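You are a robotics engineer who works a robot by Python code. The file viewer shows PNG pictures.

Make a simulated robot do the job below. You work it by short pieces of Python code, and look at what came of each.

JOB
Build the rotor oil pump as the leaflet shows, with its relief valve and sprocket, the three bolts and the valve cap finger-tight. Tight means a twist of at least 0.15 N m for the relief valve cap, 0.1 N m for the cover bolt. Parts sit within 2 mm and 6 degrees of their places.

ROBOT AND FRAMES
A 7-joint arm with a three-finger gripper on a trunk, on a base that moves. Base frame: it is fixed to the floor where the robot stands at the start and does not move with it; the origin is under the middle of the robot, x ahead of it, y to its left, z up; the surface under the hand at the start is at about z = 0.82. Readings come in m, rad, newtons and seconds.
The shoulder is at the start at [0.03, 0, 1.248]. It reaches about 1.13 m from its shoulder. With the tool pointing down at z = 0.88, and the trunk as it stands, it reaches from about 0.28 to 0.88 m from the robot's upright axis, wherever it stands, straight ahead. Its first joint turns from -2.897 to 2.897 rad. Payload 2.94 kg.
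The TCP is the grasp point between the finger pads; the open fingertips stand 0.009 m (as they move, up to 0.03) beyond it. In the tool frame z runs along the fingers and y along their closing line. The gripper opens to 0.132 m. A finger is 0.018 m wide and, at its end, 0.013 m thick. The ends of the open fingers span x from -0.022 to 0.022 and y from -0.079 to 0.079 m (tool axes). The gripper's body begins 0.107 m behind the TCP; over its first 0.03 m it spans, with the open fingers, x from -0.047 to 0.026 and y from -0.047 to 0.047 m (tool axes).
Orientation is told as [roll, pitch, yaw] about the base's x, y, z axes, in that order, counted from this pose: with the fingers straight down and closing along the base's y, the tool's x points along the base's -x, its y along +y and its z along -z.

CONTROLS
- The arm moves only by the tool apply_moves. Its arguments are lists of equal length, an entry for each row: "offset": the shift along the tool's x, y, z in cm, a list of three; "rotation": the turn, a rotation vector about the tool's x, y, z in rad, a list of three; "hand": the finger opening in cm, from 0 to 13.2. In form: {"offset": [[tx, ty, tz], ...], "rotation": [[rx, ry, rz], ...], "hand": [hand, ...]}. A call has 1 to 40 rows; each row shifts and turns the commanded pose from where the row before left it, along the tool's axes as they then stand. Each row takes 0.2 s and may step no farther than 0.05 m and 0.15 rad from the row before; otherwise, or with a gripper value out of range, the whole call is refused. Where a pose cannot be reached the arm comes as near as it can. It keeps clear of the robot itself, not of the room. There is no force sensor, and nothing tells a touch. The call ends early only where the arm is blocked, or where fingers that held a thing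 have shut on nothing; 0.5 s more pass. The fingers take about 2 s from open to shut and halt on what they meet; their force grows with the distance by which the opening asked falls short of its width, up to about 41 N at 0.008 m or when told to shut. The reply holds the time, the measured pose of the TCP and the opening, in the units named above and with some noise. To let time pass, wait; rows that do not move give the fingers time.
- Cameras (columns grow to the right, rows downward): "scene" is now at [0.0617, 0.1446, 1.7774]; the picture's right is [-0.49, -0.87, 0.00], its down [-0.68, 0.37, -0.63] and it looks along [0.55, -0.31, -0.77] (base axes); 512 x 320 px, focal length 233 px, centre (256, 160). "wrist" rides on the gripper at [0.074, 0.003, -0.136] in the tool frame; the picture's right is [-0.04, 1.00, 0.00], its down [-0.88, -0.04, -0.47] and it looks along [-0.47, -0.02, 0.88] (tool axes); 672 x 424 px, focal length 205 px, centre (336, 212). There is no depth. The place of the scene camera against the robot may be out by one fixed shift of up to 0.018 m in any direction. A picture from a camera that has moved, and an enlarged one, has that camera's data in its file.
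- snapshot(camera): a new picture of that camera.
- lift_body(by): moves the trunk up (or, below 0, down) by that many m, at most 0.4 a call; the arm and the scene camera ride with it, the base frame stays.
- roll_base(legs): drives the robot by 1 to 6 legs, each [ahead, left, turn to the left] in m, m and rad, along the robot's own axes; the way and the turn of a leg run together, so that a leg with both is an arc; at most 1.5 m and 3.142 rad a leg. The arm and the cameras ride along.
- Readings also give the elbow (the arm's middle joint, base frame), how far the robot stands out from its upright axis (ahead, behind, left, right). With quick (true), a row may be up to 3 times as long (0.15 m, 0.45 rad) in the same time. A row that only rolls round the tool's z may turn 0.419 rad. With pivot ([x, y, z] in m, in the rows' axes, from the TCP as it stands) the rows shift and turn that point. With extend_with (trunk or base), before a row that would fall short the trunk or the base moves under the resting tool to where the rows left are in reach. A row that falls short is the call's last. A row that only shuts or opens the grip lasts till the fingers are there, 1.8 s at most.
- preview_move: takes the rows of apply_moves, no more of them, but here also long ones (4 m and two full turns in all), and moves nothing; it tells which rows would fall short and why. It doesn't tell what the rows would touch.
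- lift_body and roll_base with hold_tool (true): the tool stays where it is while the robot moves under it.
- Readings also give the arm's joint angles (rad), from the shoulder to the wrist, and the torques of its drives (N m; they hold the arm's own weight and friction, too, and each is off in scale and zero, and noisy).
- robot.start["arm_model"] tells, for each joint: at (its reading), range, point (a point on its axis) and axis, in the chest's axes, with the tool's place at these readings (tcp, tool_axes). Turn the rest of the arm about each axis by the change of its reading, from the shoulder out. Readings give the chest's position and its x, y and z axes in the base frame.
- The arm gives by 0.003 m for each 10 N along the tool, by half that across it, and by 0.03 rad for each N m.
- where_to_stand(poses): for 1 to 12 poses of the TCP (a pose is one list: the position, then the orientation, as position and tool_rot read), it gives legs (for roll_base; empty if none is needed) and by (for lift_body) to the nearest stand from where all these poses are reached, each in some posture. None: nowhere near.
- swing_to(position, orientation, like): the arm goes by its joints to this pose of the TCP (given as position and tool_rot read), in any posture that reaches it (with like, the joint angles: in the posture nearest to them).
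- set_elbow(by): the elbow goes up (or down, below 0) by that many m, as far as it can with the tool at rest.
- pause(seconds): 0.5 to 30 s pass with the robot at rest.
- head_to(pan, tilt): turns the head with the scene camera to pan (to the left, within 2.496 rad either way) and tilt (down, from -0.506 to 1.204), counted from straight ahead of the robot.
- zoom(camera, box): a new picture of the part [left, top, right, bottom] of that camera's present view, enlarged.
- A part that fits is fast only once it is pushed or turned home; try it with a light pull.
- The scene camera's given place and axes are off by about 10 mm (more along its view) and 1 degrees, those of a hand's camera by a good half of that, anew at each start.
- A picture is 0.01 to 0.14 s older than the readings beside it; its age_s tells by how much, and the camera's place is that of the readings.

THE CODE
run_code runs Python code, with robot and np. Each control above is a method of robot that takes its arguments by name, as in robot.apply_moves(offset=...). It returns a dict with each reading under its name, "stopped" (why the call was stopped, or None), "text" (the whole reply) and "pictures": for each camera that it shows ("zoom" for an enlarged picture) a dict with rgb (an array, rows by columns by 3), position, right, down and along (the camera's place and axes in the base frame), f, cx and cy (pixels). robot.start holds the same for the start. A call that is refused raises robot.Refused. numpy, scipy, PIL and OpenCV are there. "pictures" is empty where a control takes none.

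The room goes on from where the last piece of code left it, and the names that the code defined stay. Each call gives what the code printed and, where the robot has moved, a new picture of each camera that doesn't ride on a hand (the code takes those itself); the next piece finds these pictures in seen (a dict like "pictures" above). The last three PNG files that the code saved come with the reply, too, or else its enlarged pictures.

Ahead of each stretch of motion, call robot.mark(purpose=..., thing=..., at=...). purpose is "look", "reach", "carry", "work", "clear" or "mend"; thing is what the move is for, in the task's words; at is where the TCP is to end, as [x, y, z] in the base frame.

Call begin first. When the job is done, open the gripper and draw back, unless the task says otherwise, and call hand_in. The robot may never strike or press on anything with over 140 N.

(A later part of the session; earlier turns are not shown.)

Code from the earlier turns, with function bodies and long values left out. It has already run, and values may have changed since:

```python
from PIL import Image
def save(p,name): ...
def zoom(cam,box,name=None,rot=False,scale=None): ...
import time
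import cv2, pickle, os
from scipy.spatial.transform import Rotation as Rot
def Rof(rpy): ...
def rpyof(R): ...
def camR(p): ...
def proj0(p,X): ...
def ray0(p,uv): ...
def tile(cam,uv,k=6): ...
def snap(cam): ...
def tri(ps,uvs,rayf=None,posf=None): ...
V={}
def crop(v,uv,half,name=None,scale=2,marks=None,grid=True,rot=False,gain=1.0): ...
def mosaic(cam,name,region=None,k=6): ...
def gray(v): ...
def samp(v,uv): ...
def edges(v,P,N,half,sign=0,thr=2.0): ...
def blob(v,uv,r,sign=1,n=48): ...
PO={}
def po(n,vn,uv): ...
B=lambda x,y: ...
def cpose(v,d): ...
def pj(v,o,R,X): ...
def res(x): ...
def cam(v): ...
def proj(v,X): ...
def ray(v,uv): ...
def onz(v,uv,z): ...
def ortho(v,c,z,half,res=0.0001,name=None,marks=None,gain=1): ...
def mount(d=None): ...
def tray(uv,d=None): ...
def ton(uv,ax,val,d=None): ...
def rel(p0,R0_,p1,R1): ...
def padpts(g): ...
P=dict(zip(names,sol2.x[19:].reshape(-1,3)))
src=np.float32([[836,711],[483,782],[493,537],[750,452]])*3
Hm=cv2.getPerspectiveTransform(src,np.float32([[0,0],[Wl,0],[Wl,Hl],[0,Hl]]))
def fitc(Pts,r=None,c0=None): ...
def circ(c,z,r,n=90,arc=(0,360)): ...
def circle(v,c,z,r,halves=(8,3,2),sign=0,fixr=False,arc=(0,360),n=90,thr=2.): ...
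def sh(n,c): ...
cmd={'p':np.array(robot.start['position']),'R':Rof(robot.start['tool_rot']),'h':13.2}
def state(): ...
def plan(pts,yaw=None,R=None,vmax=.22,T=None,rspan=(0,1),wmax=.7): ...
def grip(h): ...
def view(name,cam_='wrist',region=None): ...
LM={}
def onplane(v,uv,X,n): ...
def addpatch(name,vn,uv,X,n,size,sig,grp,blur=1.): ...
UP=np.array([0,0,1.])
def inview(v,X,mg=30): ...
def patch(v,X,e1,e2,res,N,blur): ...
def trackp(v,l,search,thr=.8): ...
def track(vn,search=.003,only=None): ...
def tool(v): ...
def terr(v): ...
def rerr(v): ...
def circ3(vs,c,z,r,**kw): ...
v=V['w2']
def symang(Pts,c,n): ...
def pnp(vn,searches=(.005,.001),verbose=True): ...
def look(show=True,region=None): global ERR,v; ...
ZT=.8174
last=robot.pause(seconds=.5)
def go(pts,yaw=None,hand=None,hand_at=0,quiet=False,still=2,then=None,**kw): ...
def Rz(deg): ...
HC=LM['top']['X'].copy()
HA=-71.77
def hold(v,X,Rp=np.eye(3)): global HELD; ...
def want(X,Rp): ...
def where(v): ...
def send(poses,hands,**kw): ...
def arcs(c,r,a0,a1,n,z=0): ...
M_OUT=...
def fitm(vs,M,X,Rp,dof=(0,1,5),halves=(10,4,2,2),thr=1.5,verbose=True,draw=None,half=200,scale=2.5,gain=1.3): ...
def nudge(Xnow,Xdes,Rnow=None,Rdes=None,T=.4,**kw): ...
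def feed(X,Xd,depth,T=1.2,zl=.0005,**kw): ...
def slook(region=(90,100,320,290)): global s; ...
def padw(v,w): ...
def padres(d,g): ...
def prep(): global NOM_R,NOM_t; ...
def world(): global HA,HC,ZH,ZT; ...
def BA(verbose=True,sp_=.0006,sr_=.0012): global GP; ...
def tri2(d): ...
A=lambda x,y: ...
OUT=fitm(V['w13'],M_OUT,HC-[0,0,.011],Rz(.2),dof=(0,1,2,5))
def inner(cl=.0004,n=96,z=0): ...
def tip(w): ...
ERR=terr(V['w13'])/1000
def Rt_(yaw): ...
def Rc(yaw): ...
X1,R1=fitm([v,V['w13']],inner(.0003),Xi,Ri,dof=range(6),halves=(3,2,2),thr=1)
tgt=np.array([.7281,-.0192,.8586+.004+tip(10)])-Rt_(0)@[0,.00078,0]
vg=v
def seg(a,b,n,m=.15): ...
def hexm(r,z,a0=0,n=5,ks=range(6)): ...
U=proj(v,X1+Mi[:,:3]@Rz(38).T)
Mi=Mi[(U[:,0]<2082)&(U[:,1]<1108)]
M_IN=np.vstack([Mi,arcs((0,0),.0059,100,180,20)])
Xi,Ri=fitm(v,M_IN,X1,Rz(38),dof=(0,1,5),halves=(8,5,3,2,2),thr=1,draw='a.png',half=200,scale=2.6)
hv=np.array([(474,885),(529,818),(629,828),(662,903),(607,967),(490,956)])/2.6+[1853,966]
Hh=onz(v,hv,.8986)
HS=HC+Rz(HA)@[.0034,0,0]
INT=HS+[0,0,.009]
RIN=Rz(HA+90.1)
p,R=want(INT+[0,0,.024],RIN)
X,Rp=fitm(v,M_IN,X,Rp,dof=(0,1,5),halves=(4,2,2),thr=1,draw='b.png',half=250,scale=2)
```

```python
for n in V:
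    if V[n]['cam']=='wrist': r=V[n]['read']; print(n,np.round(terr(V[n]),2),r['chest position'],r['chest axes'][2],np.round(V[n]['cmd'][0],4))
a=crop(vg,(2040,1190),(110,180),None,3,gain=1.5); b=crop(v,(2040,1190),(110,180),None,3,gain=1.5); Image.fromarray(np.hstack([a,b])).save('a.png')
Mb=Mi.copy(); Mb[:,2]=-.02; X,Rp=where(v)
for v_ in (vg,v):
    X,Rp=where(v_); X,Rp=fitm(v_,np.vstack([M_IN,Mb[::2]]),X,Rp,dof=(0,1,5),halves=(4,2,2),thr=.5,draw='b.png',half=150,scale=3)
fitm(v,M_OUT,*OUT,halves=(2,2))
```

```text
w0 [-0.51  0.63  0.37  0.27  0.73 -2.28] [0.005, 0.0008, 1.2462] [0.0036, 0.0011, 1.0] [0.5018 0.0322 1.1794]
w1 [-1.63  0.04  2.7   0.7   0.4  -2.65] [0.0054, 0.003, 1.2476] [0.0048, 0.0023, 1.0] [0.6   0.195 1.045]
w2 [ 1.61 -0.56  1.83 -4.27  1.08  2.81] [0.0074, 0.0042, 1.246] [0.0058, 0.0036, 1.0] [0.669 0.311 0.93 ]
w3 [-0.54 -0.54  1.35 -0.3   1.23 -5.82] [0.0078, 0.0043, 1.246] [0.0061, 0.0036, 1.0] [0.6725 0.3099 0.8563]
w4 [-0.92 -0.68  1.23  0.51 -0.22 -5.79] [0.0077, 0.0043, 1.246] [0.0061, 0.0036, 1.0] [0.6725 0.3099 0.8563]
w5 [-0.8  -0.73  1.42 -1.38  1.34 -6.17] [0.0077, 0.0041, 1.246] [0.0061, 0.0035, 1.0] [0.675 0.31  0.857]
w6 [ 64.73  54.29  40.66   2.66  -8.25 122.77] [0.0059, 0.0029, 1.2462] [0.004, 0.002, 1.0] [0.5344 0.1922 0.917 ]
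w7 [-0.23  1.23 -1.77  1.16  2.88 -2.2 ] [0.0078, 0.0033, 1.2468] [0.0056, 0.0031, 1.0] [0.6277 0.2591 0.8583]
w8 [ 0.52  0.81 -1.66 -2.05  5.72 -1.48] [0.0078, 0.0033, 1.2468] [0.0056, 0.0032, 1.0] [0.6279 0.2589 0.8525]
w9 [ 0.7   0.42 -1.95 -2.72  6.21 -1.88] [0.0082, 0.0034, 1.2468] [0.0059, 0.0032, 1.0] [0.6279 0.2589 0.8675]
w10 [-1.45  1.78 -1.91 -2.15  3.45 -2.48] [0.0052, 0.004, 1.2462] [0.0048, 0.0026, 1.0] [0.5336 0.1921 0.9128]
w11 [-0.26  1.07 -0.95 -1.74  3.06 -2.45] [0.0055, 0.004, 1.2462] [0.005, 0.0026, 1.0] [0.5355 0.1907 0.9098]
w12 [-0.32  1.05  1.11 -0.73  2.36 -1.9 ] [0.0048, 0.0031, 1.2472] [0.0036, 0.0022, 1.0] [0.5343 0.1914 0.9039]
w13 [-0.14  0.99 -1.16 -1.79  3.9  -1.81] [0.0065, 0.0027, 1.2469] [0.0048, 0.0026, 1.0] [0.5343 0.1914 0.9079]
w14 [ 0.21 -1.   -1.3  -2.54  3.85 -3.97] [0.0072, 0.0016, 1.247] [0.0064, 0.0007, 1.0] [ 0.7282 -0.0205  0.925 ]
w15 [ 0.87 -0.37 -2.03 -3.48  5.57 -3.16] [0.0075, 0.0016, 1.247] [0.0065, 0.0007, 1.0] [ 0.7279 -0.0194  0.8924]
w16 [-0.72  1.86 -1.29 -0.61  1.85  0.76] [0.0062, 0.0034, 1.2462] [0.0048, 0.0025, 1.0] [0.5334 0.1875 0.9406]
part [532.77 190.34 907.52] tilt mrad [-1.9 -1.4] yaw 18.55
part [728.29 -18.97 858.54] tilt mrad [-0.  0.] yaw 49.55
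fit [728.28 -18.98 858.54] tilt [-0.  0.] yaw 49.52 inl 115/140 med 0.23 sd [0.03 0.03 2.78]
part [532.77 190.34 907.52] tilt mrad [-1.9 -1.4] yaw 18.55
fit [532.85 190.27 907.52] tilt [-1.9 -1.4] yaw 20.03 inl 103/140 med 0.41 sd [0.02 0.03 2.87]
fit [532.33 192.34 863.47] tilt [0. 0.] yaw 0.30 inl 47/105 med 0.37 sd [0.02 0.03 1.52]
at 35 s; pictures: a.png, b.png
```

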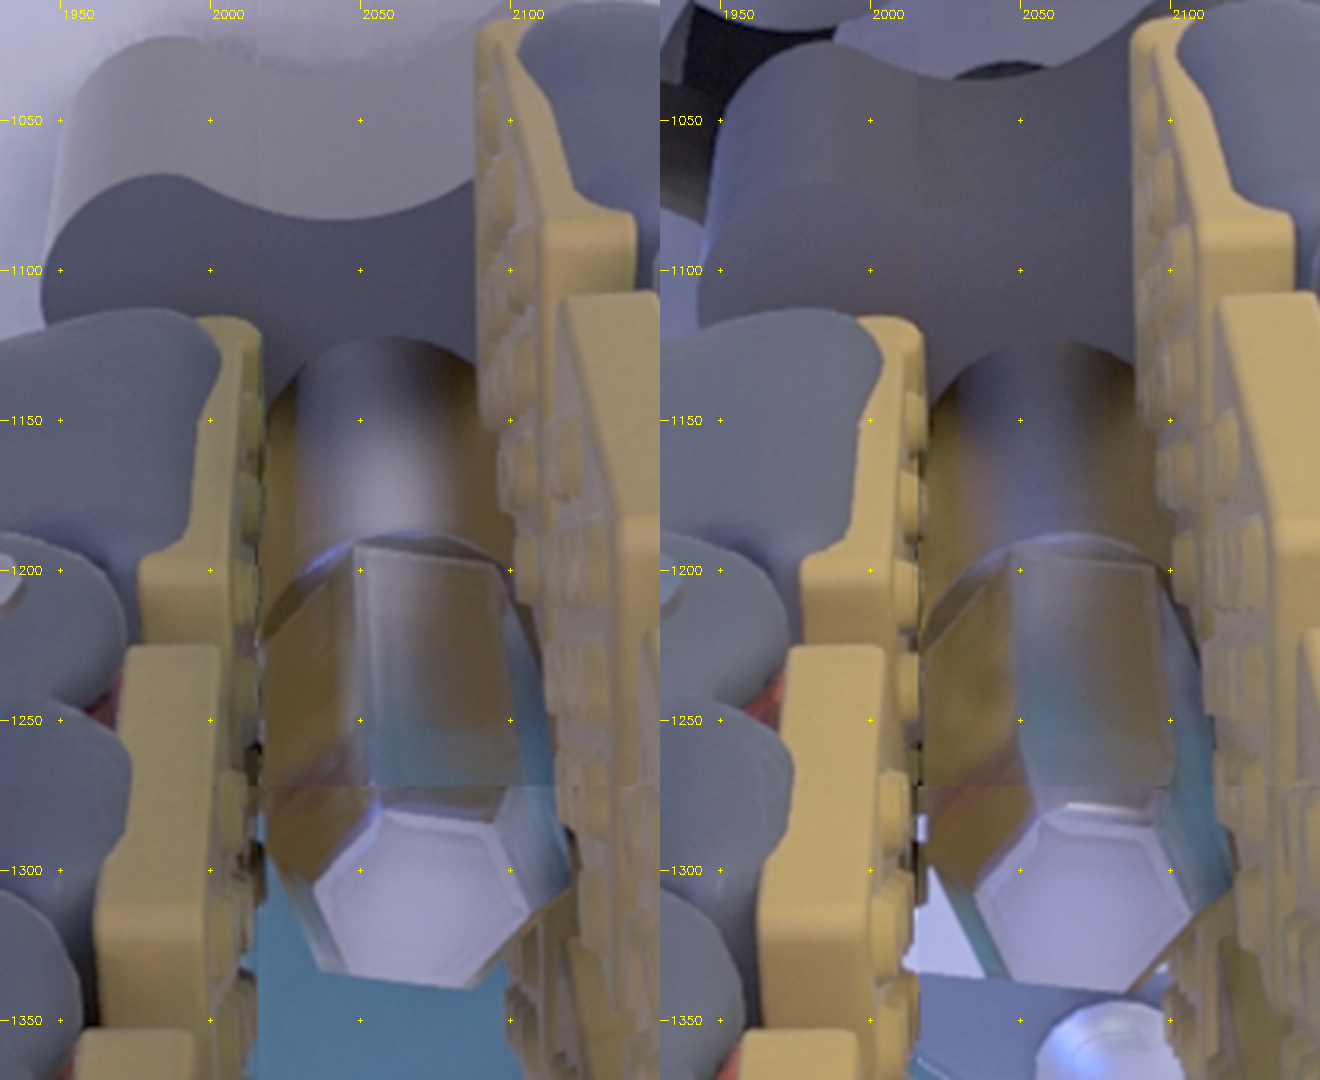

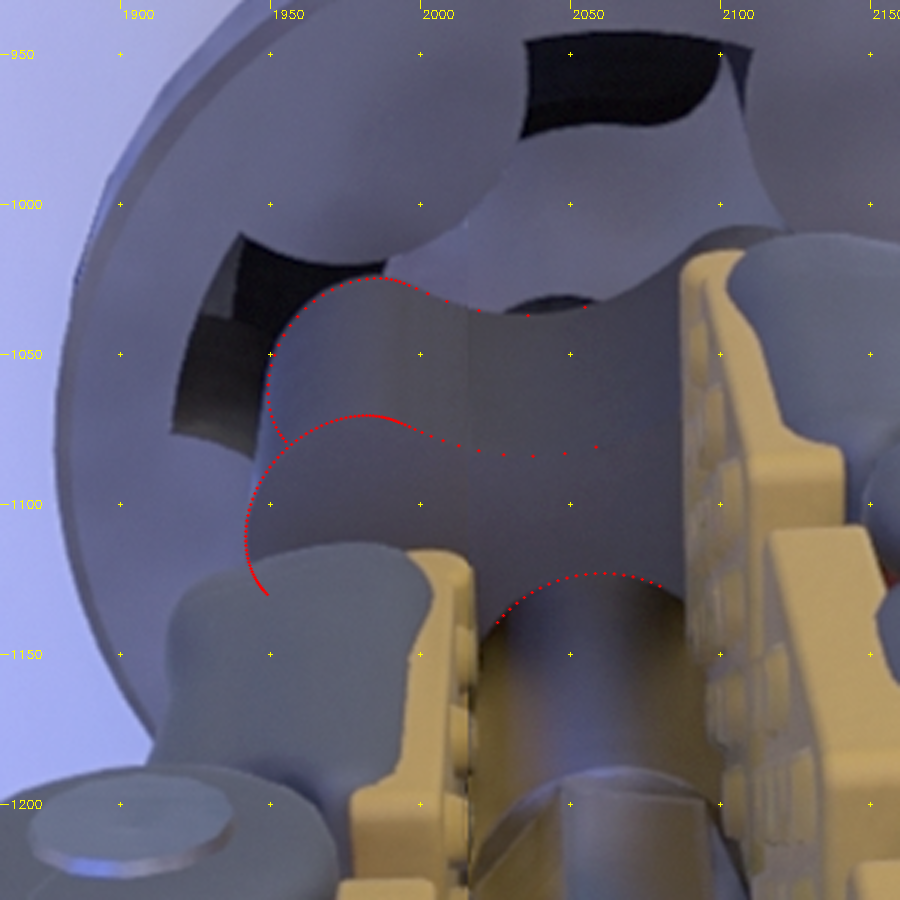

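```python
hold(v,X+Rz(-31)@[.0001,0,0],Rp); X,Rp=where(v)
EST=np.array([-.25,1.05,-1.05])/1000
nudge(X,INT+[0,0,.021]-.75*(EST-ERR[:3]),Rp,RIN,T=.6); look(False); X,Rp=where(v)
M_IN2=np.vstack([M_IN,Mb[::2]]); fitm(v,M_IN2,X,Rp,dof=(0,1,5),halves=(3,2,2),thr=.5,draw='b.png',half=200,scale=2.5); print((X-INT)*1000)
```

```text
held at [ 0.22  0.81 31.82] axis [    1.6    -1.7 -1000. ]
part [532.93 190.22 907.52] tilt mrad [-1.9 -1.4] yaw 20.03
t 35.7 stopped None pos [0.5331, 0.1886, 0.9366] err mm [-0.5246  1.7046 -0.9394] rot [-0.004, 0.001, -0.569] cmd [-0.0002  0.0003 -0.5732] w 0.0101 
  q [-0.356, 0.412, 0.534, 1.689, 0.0, 0.504, 0.927] tau [-0.05, -26.44, -14.69, -7.01, 0.18, 0.12, 0.08] chest [0.0061, 0.0035, 1.2462]
w17 {'h0': 1, 'h1': 1, 'h4': 1, 'valve': 1, 'top': 1, 'leaf': 8, 'table': 38, 'r0': 1, 'r3': 1} med 0.49 sd [0.03 0.03 0.04 0.12 0.14 0.07]
 tool [532.77 188.55 936.77] [ -0.21   0.09 -32.74] err [-0.86  1.66 -0.77 -2.17  2.78  1.75] read [-0.5  1.7 -0.9 -2.8  2.6  4.2]
part [532.91 189.29 904.95] tilt mrad [0.9 1.6] yaw 18.36
fit [532.82 189.35 904.95] tilt [0.9 1.6] yaw 18.41 inl 106/140 med 0.46 sd [0.02 0.04 3.18]
[-0.5212  0.3535 21.3387]
at 36 s; pictures: scene, b.png
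```

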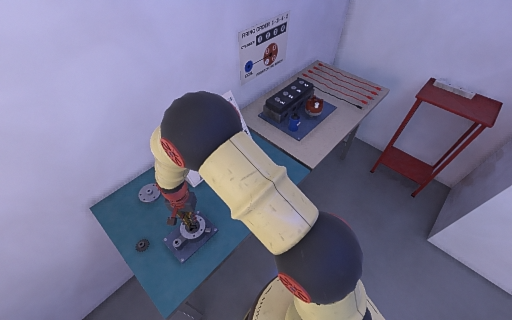

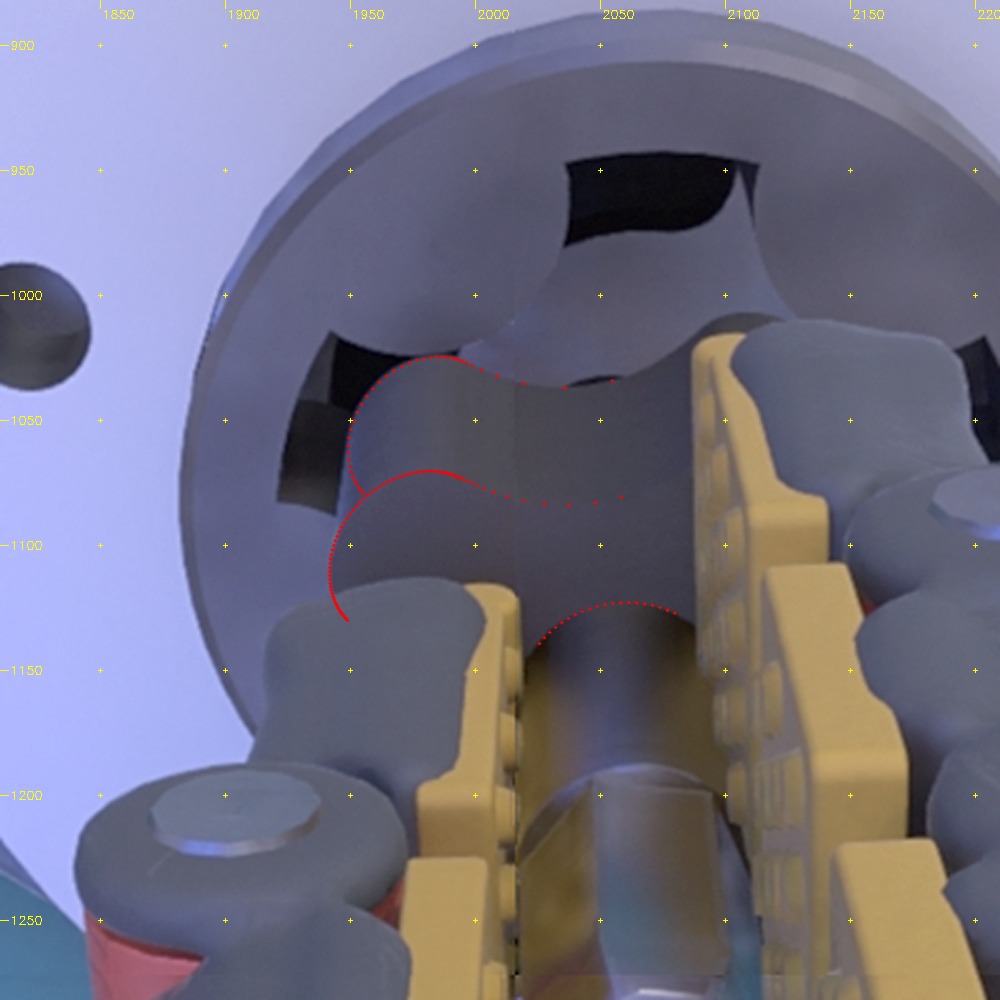

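```python
AM=robot.start['arm_model']
def fk(q):
    pts=np.array(AM['point']+[AM['tcp']]); ax=np.array(AM['axis']); ax/=np.linalg.norm(ax,axis=1,keepdims=True)
    for i in range(7):
        R=Rot.from_rotvec(ax[i]*(q[i]-AM['at'][i])).as_matrix(); pts[i+1:]=pts[i]+(pts[i+1:]-pts[i])@R.T; ax[i+1:]=ax[i+1:]@R.T
    return pts,ax
def force(r0,r1=None):
    r1=r1 or last; pts,ax=fk(r1['joint angles']); c=pts[7]-[0,0,.04]; Jt=np.cross(ax,c-pts[:7]); d=np.array(r1['joint torques'])-r0['joint torques']; w=1/np.array([.5,.8,.5,.5,.15,.15,.1])
    F=np.linalg.lstsq(Jt*w[:,None],-d*w,rcond=None)[0]; print('force',np.round(F,1),'tau7 %.2f'%d[6]); return F
r0=last
feed(X,INT+[0.00005,0.00005,.020],.003,T=1.0,zl=.001); force(r0); look(False); X,Rp=where(v)
fitm(v,M_IN,X,Rp,dof=(0,1,5),halves=(3,2,2),thr=.5,draw='b.png',half=200,scale=2.5); print((X-INT)*1000)
```

```text
t 37.2 stopped None pos [0.5341, 0.1881, 0.933] err mm [-0.0958  1.5081 -0.2007] rot [-0.004, 0.002, -0.571] cmd [-0.0002  0.0003 -0.5732] w 0.0101 
  q [-0.354, 0.421, 0.536, 1.682, 0.002, 0.501, 0.925] tau [-0.02, -27.41, -14.87, -6.7, 0.05, -0.07, 0.13] chest [0.0063, 0.0035, 1.2462]
force [-0.5  0.3 -0.1] tau7 0.05
w18 {'h0': 1, 'h1': 1, 'h4': 1, 'valve': 1, 'top': 1, 'leaf': 8, 'table': 38, 'r0': 1, 'r3': 1} med 0.49 sd [0.03 0.02 0.03 0.1  0.13 0.07]
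 tool [534.44 187.77 932.19] [ -0.23   0.16 -32.77] err [ 0.24  1.18 -1.01 -1.8   4.09  1.33] read [-0.1  1.5 -0.2 -2.3  3.4  2.2]
part [534.55 188.52 900.37] tilt mrad [2.2 1.3] yaw 18.34
fit [534.47 188.56 900.37] tilt [2.2 1.2] yaw 18.28 inl 82/100 med 0.20 sd [0.02 0.03 2.83]
[ 1.1122 -0.4163 16.7616]
at 37 s; pictures: scene, b.png
```

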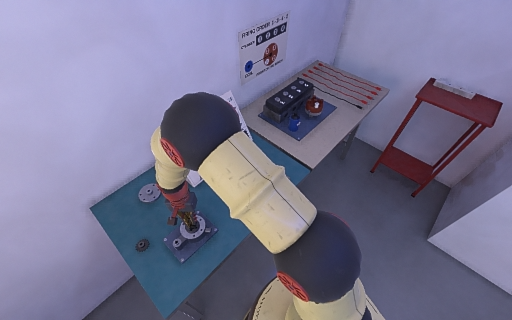

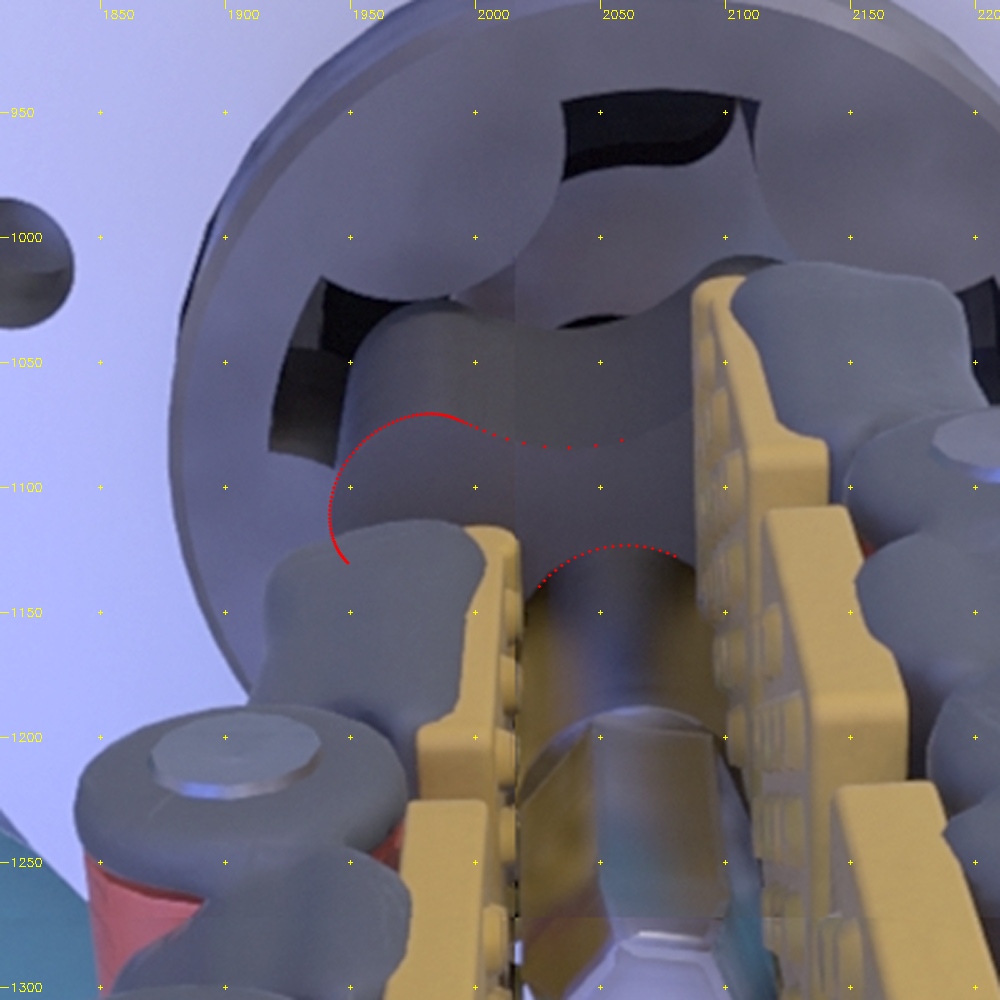

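```python
p=cmd['p']+[-.0007,.00025,0]
go([p-[0,0,.001],p-[0,0,.009]],T=1.0,still=1); F=force(r0)
if F[2]<4 and abs(last['position'][2]-cmd['p'][2]+.0007)<.0015:
    go(p-[0,0,.0178],T=.8); force(r0)
look(False); X,Rp=where(v)
fitm(v,M_IN,X,Rp,dof=(0,1,5),halves=(3,2,2),thr=.5,draw='b.png',half=200,scale=2.5); print((X-INT)*1000)
```

```text
t 38.6 stopped None pos [0.5332, 0.1877, 0.9215] err mm [-0.2958  0.8581 -2.7007] rot [-0.004, 0.002, -0.569] cmd [-0.0002  0.0003 -0.5732] w 0.0101 
  q [-0.356, 0.436, 0.545, 1.677, 0.0, 0.482, 0.927] tau [-0.2, -26.33, -14.77, -6.41, 0.08, 0.22, 0.16] chest [0.0063, 0.0035, 1.2462]
force [ 0.4  0.3 -0.2] tau7 0.08
w19 {'h0': 1, 'h1': 1, 'h4': 1, 'valve': 1, 'top': 1, 'leaf': 7, 'table': 37, 'r0': 1, 'r3': 1} med 0.41 sd [0.03 0.03 0.04 0.13 0.13 0.07]
 tool [533.16 188.07 921.63] [ -0.1    0.06 -32.76] err [-0.33  1.23 -2.57 -0.82  1.39  1.45] read [-0.3  0.9 -2.7 -2.3  3.4  4.2]
part [533.36 188.85 889.81] tilt mrad [-0.5  0.3] yaw 18.34
fit [533.26 188.87 889.81] tilt [-0.5  0.3] yaw 18.40 inl 83/100 med 0.27 sd [0.02 0.03 3.01]
[-0.0793 -0.0881  6.2048]
at 39 s; pictures: scene, b.png
```

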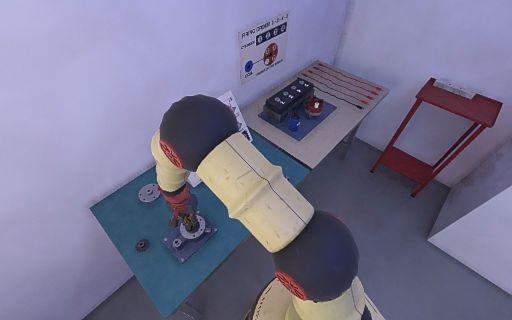

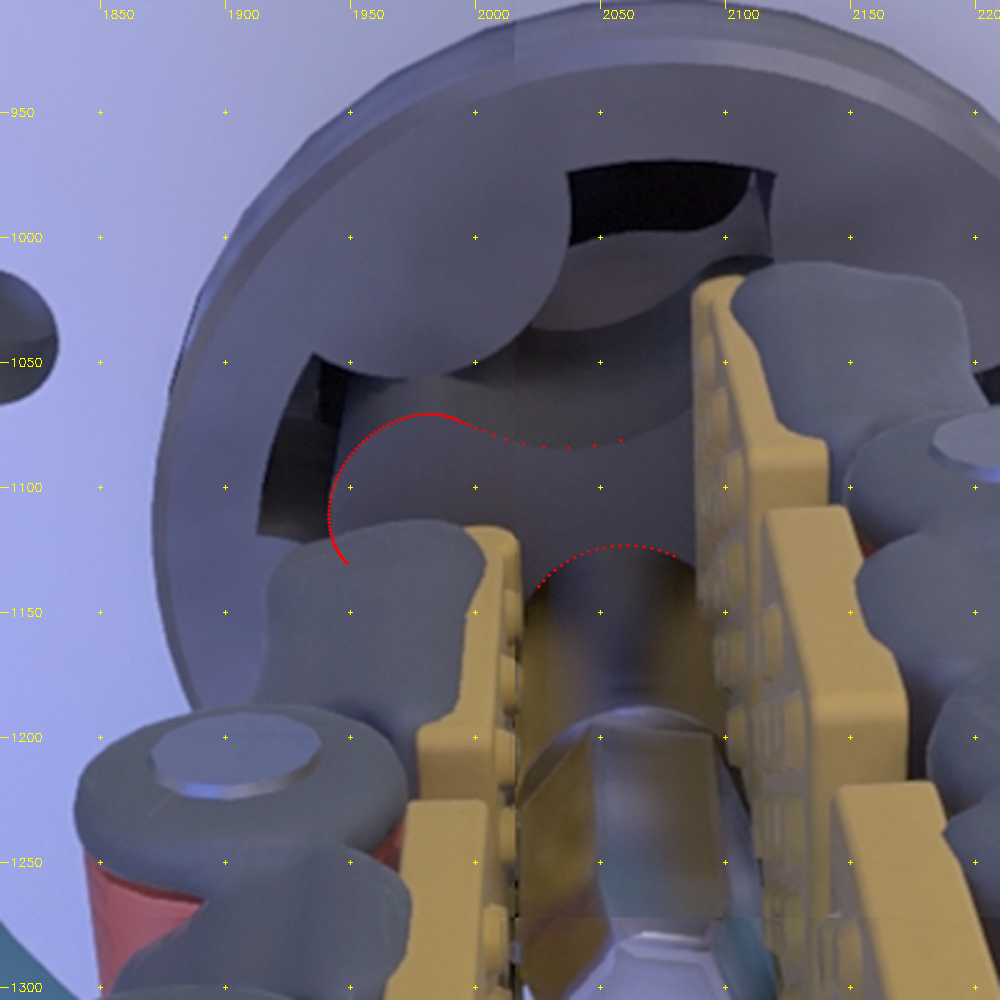

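```python
go(cmd['p']-[0,0,.0095],T=.8); force(r0)
look(False); X,Rp=where(v)
fitm(v,M_IN,X,Rp,dof=(0,1,5),halves=(3,2,2),thr=.5,draw='b.png',half=200,scale=2.5); print((X-INT)*1000)
```

```text
t 39.9 stopped None pos [0.5339, 0.188, 0.9154] err mm [0.4042 1.1581 0.6993] rot [-0.002, -0.001, -0.569] cmd [-0.0002  0.0003 -0.5732] w 0.0101 
  q [-0.358, 0.447, 0.55, 1.672, -0.003, 0.469, 0.932] tau [-0.77, -23.73, -13.3, -5.81, 0.23, -0.02, 0.11] chest [0.0054, 0.0028, 1.2463]
force [-0.  -1.   4.6] tau7 0.03
w20 {'h0': 1, 'h1': 1, 'h4': 1, 'valve': 1, 'top': 1, 'leaf': 5, 'table': 36, 'r0': 1, 'r3': 1} med 0.46 sd [0.03 0.02 0.03 0.12 0.14 0.08]
 tool [533.33 188.18 915.37] [ -0.11  -0.06 -32.76] err [-0.16  1.34  0.67 -2.09 -0.25  1.4 ] read [ 0.4  1.2  0.7 -2.2 -0.2  4.2]
part [533.58 188.92 883.55] tilt mrad [-2.1  1.5] yaw 18.34
fit [533.5  188.91 883.55] tilt [-2.1  1.5] yaw 18.48 inl 85/100 med 0.18 sd [0.01 0.03 2.73]
[ 0.1427 -0.0163 -0.0576]
at 40 s; pictures: scene, b.png
```

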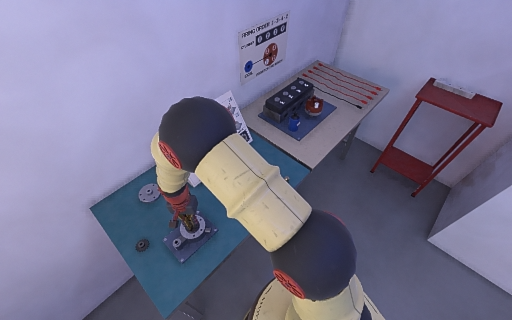

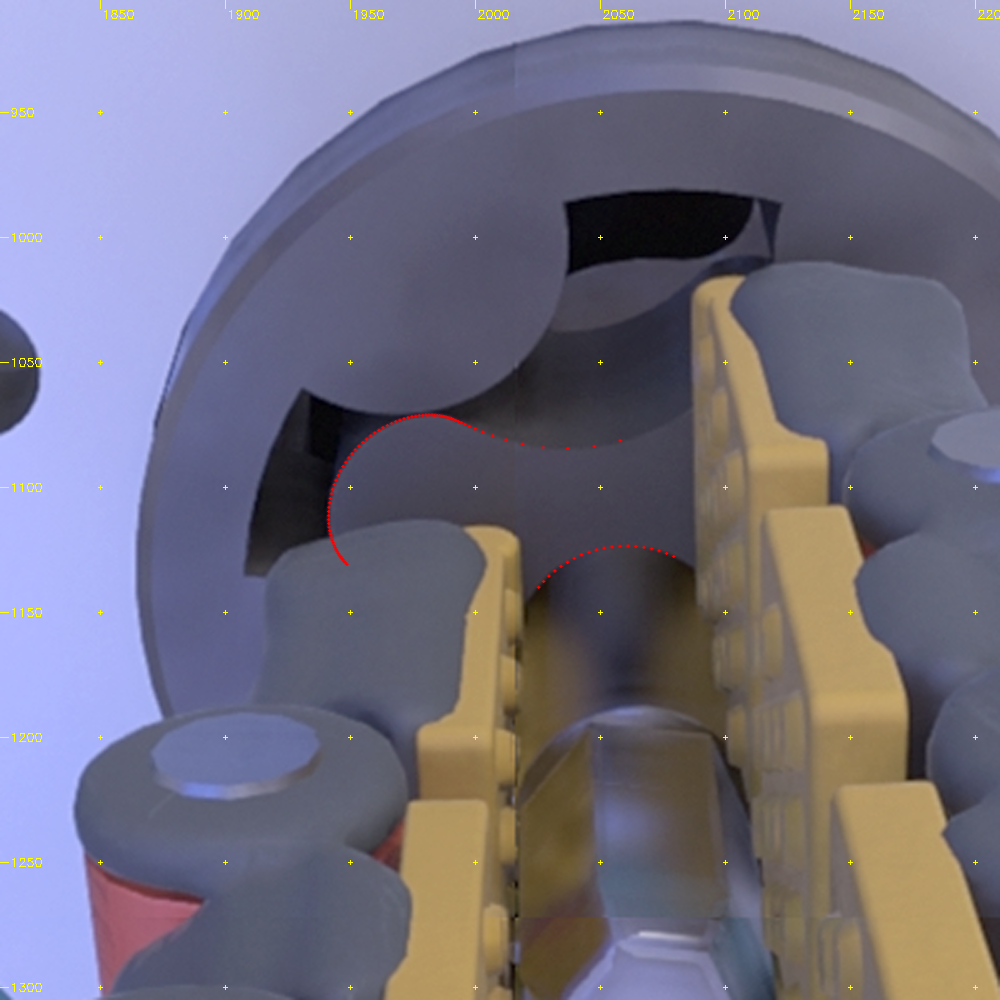

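```python
def leaf(v_,box,scale):
    x0,y0,x1,y1=box; gx,gy=np.meshgrid(np.arange(x0,x1,1/scale),np.arange(y0,y1,1/scale))
    uv=cv2.perspectiveTransform(np.stack([gx,gy],-1).astype(np.float32),np.linalg.inv(Hm)).astype(float)
    Xl=np.array([l['X'] for l in LM.values() if l.get('grp')=='leaf' and len(l['obs'])>=4]); u,s_,vt=np.linalg.svd(Xl-Xl.mean(0))
    U=(proj(v_,onplane(V['w0'],uv,Xl.mean(0),vt[2]))-.5).astype(np.float32); return cv2.remap(v_['rgb'],U[...,0],U[...,1],cv2.INTER_CUBIC)
Image.fromarray(np.hstack([leaf(V['w1'],(300,1380,900,1980),1.1),leaf(V['w0'],(3300,480,3900,1080),1.1)])).save('a.png')
Image.fromarray(np.hstack([leaf(V['w14'],(1300,1380,1900,1980),1.1),leaf(V['w14'],(3300,1380,3900,1980),1.1)])).save('b.png')
Image.fromarray(np.hstack([leaf(V['w7'],(400,2380,800,2980),1.1),leaf(V['w7'],(1400,2380,1800,2980),1.1),leaf(V['w0'],(2280,2180,2880,2780),1.1)])).save('c.png')
```

```text
at 40 s; pictures: a.png, b.png, c.png
```

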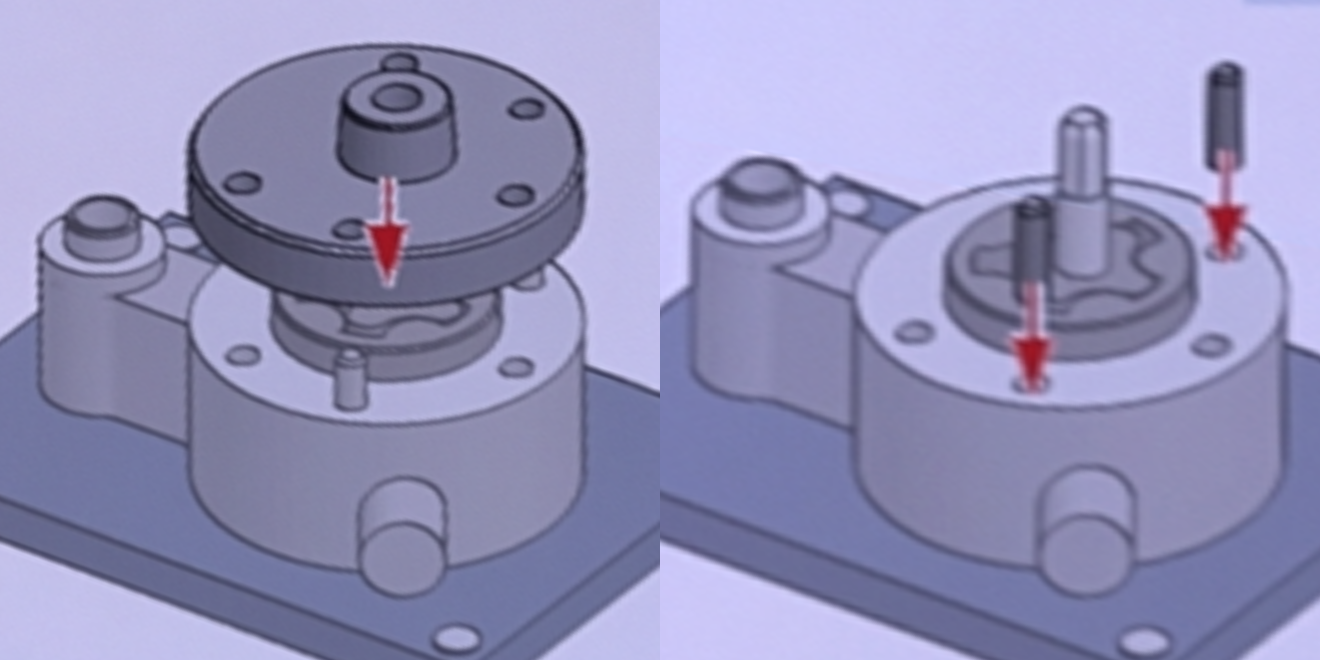

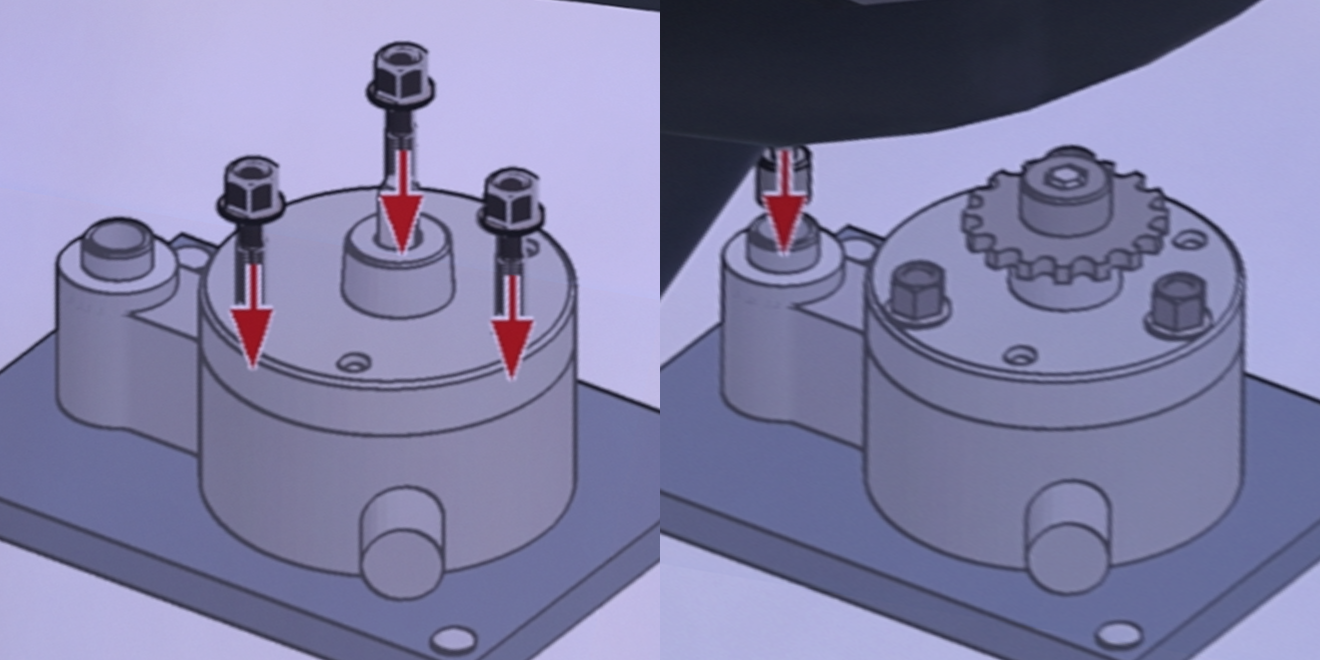

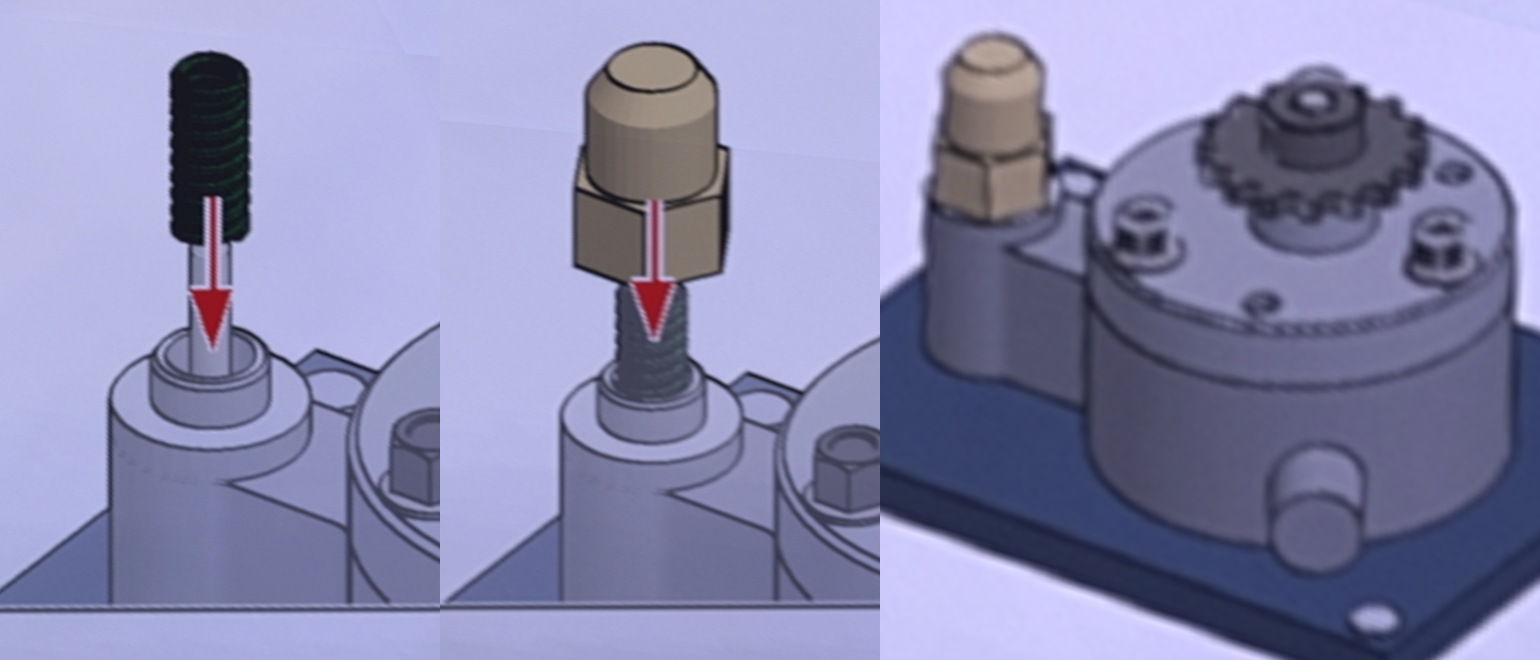

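```python
robot.mark(purpose='clear',thing='inner rotor',at=[*cmd['p'][:2],.975])
send([(cmd['p']+[0,0,.002],cmd['R'])]*2,[2.0,2.0]); state()
ERR=np.array([.5,-.7,-1.5,-3,4.5,-3])/1000
OFF=np.array([.0068,0,0])
tgt=P['d1']+[0,0,-.0105+tip(8)]-Rt_(15)@OFF
robot.mark(purpose='reach',thing='dowel',at=tgt.tolist())
p=tgt-ERR[:3]
if last['width']>.016:
    go([[*cmd['p'][:2],1.0],[*p[:2],.935],p+[0,0,.012]],R=Rc(15),vmax=.2,rspan=(.2,.9),still=3); look()
    crop(v,(2050,1150),(300,200),'b.png',2.2,proj(v,[P[k] for k in('d1','d2','spring')]))
```

```text
t 40.9 stopped None pos [0.5338, 0.189, 0.9134] err mm [ 0.3042  2.1581 -3.3007] rot [-0.004, -0.001, -0.569] cmd [-0.0002  0.0003 -0.5732] w 0.02 
  q [-0.358, 0.449, 0.552, 1.672, -0.003, 0.468, 0.932] tau [-0.47, -26.53, -13.99, -5.85, 0.01, 0.16, 0.13] chest [0.0054, 0.0029, 1.2471]
t 46.3 stopped None pos [0.7746, -0.1365, 0.8766] err mm [ 0.8727  1.7591 -2.3478] rot [0.001, -0.003, 0.264] cmd [ 0.0017 -0.0051  0.2648] w 0.02 
  q [0.185, 0.983, 0.307, 1.009, 0.007, 0.836, -0.452] tau [-0.34, -37.78, -17.2, -8.96, 0.04, 0.1, 0.17] chest [0.0083, -0.0, 1.2463]
w21 {'leaf': 12, 'table': 3} med 0.52 sd [0.09 0.09 0.07 0.29 0.43 0.32]
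 tool [ 773.89 -138.13  876.64] [ 0.14 -0.08 15.05] err [ 0.17  0.13 -2.3  -0.29  3.83 -2.17] read [ 0.9  1.8 -2.3 -1.3  1.9 -0.8]
at 46 s; pictures: scene, a.png, b.png
```

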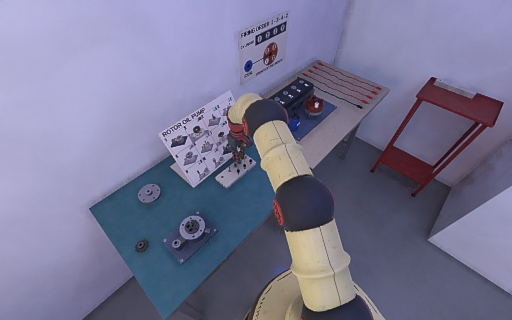

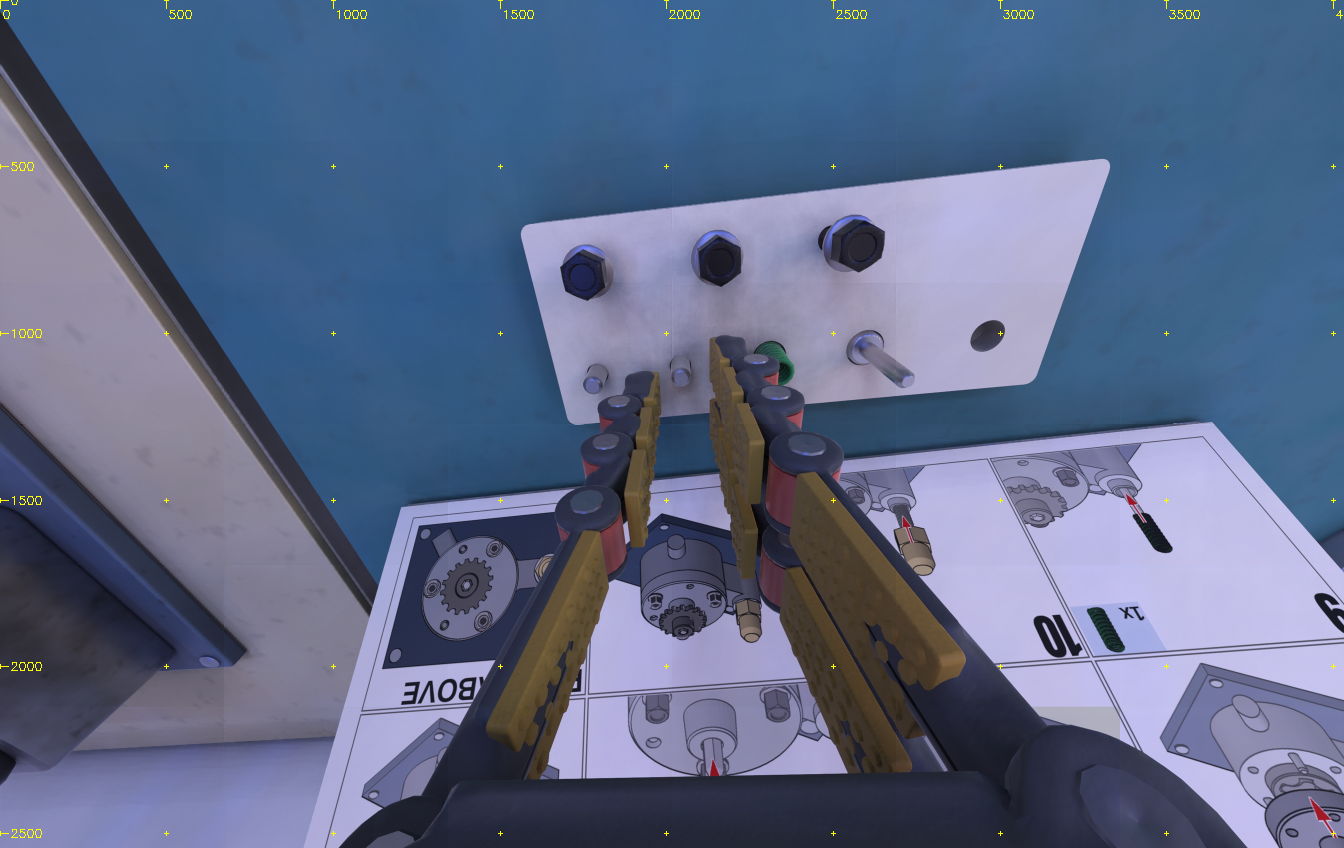

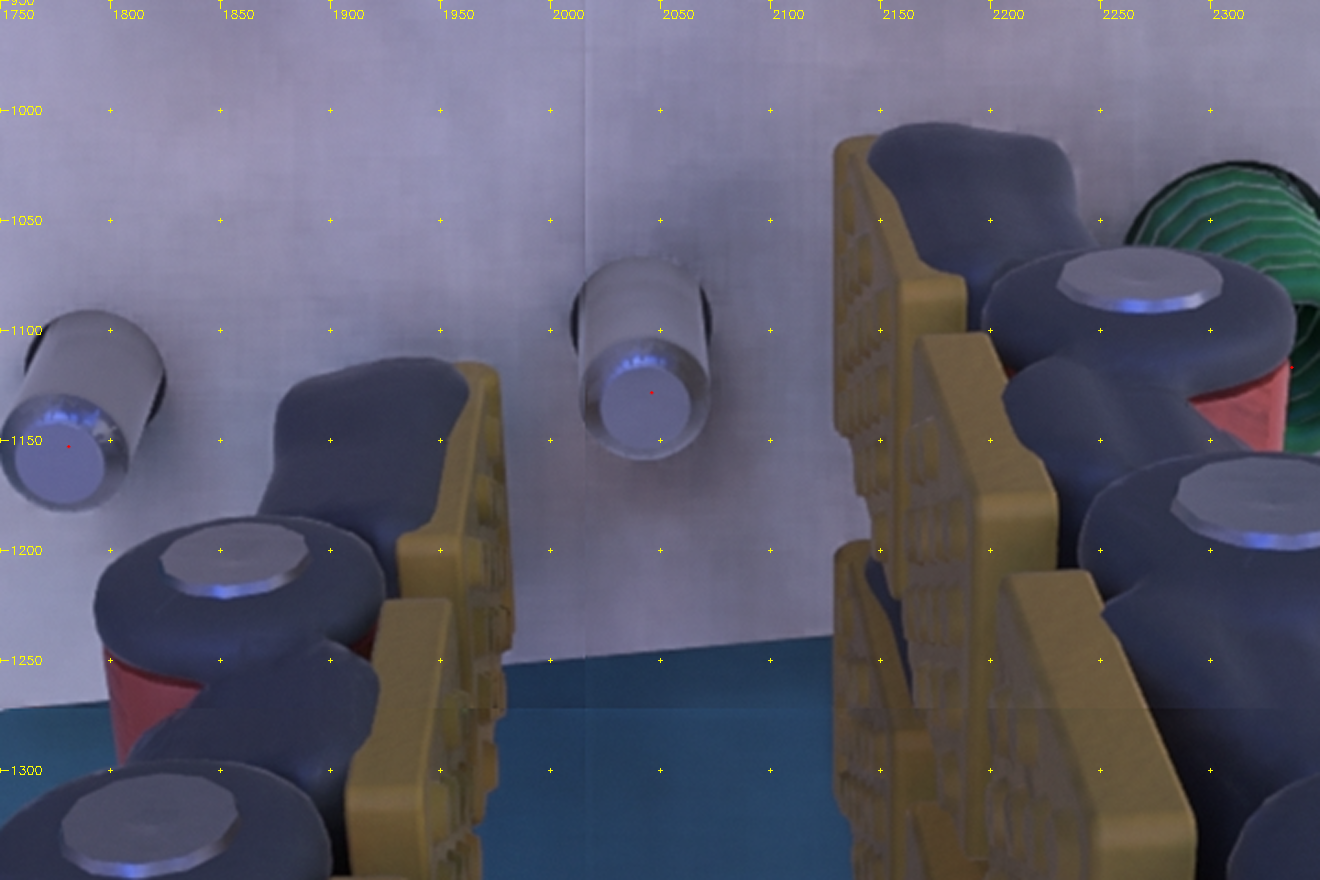

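```python
def planeL():
    Xl=np.array([l['X'] for l in LM.values() if l.get('grp')=='leaf' and len(l['obs'])>=4]); u,s_,vt=np.linalg.svd(Xl-Xl.mean(0)); return Xl.mean(0),vt[2]*np.sign(vt[2][2])
def addmore(vn,nt=40,nl=30,tsize=.012):
    v_=V[vn]; g=cv2.cvtColor(v_['rgb'],cv2.COLOR_RGB2GRAY); new=[]
    free=np.full(g.shape,255,np.uint8); cv2.fillPoly(free,[np.int32([[1750,1000],[2400,930],[2750,1300],[3150,2000],[3800,2100],[3800,2544],[1100,2544],[1400,1500]])],0)
    rgb=v_['rgb'].astype(np.int16); m=((rgb[...,1]-rgb[...,0]>24)&(rgb[...,2]>85)).astype(np.uint8)*255&free; m[:5]=0;m[:,:5]=0;m[:,-5:]=0
    for i in range(1,6): m[i*424-1:i*424+1]=0; m[:,i*672-1:i*672+1]=0
    m=cv2.erode(m,np.ones((130,130))); gf=g.astype(np.float32); bp=cv2.GaussianBlur(gf,(0,0),4)-cv2.GaussianBlur(gf,(0,0),16)
    if nt:
        for i,c in enumerate(cv2.goodFeaturesToTrack(bp,nt,.01,130,mask=m,blockSize=51)[:,0]): n='%st%d'%(vn,i); addpatch(n,vn,c+.5,np.array([0,0,ZT]),UP,tsize,.7,'table',2.); new.append(n)
    if nl:
        X0_,n_=planeL(); cs=onplane(V['w0'],src.astype(float),X0_,n_); g_=np.linspace(.04,.96,60); G=np.array([(1-b)*((1-a)*cs[0]+a*cs[1])+b*((1-a)*cs[3]+a*cs[2]) for a in g_ for b in g_]); G=np.array([x for x in G if inview(v_,x,100)])
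        m=np.zeros(g.shape,np.uint8); cv2.fillConvexPoly(m,cv2.convexHull(proj(v_,G).astype(np.int32)),255)
        for i,c in enumerate(cv2.goodFeaturesToTrack(g,nl,.01,150,mask=m&free,blockSize=21)[:,0]): n='%sl%d'%(vn,i); addpatch(n,vn,c+.5,X0_,n_,.007,.3,'leaf'); new.append(n)
    return new
new=addmore('w14')+addmore('w13',nl=0)
for i,c in enumerate([(525,229),(1104,164),(1033,379),(572,420)]): addpatch('tr%d'%i,'w21',np.array(c)*3.,np.array([0,0,.8347]),UP,.006,1.,'tray'); new.append('tr%d'%i)
t=time.time()
for vn in V:
    if V[vn]['cam']=='wrist': c=track(vn,.0015,[n for n in new if not n.startswith('tr') or vn in('w14','w15','w21')]); V[vn].pop('g',None) if vn not in('w0','w13','w14','w21') else 0
prep(); BA(); world(); print(time.time()-t)
for n in('w14','w15','w21'): print(n,sum(n in l['obs'] for l in LM.values()))
for n in('d1','d2'):
    c=onz(v,np.array([(646,405),(60,463)][n=='d2'])/2.2+[1750,950],.848); P[n],_=circ3([v,V['w14'],V['w15']],c,.848,.0027,halves=(3,2,2),thr=1,n=40)
    print(tri2({'w21':proj(v,P[n]),'w13':PO[n]['w13'],'w0':PO[n]['w0']}))
print([LM['tr%d'%i]['X'][2] for i in range(4)]); ERR=terr(v)/1000; print(tool(v)[0],ERR*1000)
```

```text
mount w [-4.5868 -1.5554 12.0787 -8.2191 -1.5495  0.7267] sd [0.109  0.1949 0.5307 0.327  0.4715 0.6898] 
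 pad [ 13.0186   8.9477 -16.2149   6.4782   8.1857  67.31    66.176 ] cost 17.227898866568555 med 0.5011373141286614
HC [532.3841 192.1185 874.9972] HA -71.70969897259153 ZT 0.8190386598590876 bolt r 39.97445715621051 mount [  69.4627   -2.0814 -124.6489]
7.08979058265686
w14 80
w15 49
w21 33
[ 768.6  -140.24  849.17] d [np.float64(5.67), np.float64(5.61), np.float64(5.56)] frac [np.float64(0.57), np.float64(0.68), np.float64(0.62)] miss [0.14 0.06 0.12]
(array([ 0.7685, -0.1403,  0.8479]), [np.float64(0.0006012447489186906), np.float64(0.0002340617706065042), np.float64(0.0005154301215060016)])
[ 779.86 -174.39  849.06] d [np.float64(5.46), np.float64(5.58), np.float64(5.47)] frac [np.float64(0.78), np.float64(0.68), np.float64(0.7)] miss [0.04 0.01 0.03]
(array([ 0.7799, -0.1746,  0.8477]), [np.float64(0.0005354977523653866), np.float64(0.00017907727539452005), np.float64(0.000551924340330687)])
[np.float64(0.8350420257060067), np.float64(0.8350304655665127), np.float64(0.8347), np.float64(0.8351488872282818)]
[ 0.7742 -0.1373  0.8767] [ 0.5099  0.9264 -2.2921  0.1729  2.2922 -1.3923]
at 46 s; pictures: none, as the robot has not moved
```

```python
ZTR=.8351; P['d1'][2]=.849; P['d2'][2]=.849
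tgt=P['d1']+[0,0,-.0113+tip(8)]-Rt_(15)@OFF
go(tgt-(ERR[:3]+[0,-.0002,.0002]),T=.6,then=0); look(False); vg=v
crop(v,(2050,1180),(150,110),'a.png',4.4,proj(v,[P['d1'],P['d1']-[0,0,.014]]),gain=1.3)
p,R=tool(v); print(R.T@(P['d1']-p))
```

```text
t 48.5 stopped None pos [0.7748, -0.1386, 0.8666] err mm [ 0.1424  0.608  -1.3831] rot [0.003, -0.001, 0.264] cmd [ 0.0017 -0.0051  0.2648] w 0.0079 
  q [0.187, 1.002, 0.305, 0.995, 0.007, 0.831, -0.454] tau [-0.32, -37.53, -17.18, -9.38, 0.08, 0.19, 0.18] chest [0.0084, -0.0001, 1.2463]
w22 {'leaf': 14, 'table': 10, 'tray': 4} med 0.26 sd [0.04 0.05 0.04 0.16 0.21 0.17]
 tool [ 774.59 -138.03  866.09] [ 0.2  -0.03 15.09] err [-0.07  1.17 -1.89  0.52  4.85 -1.5 ] read [ 0.1  0.6 -1.4  0.2  4.3 -0.8]
[ 0.0064 -0.0006  0.0171]
at 49 s; pictures: scene, a.png
```

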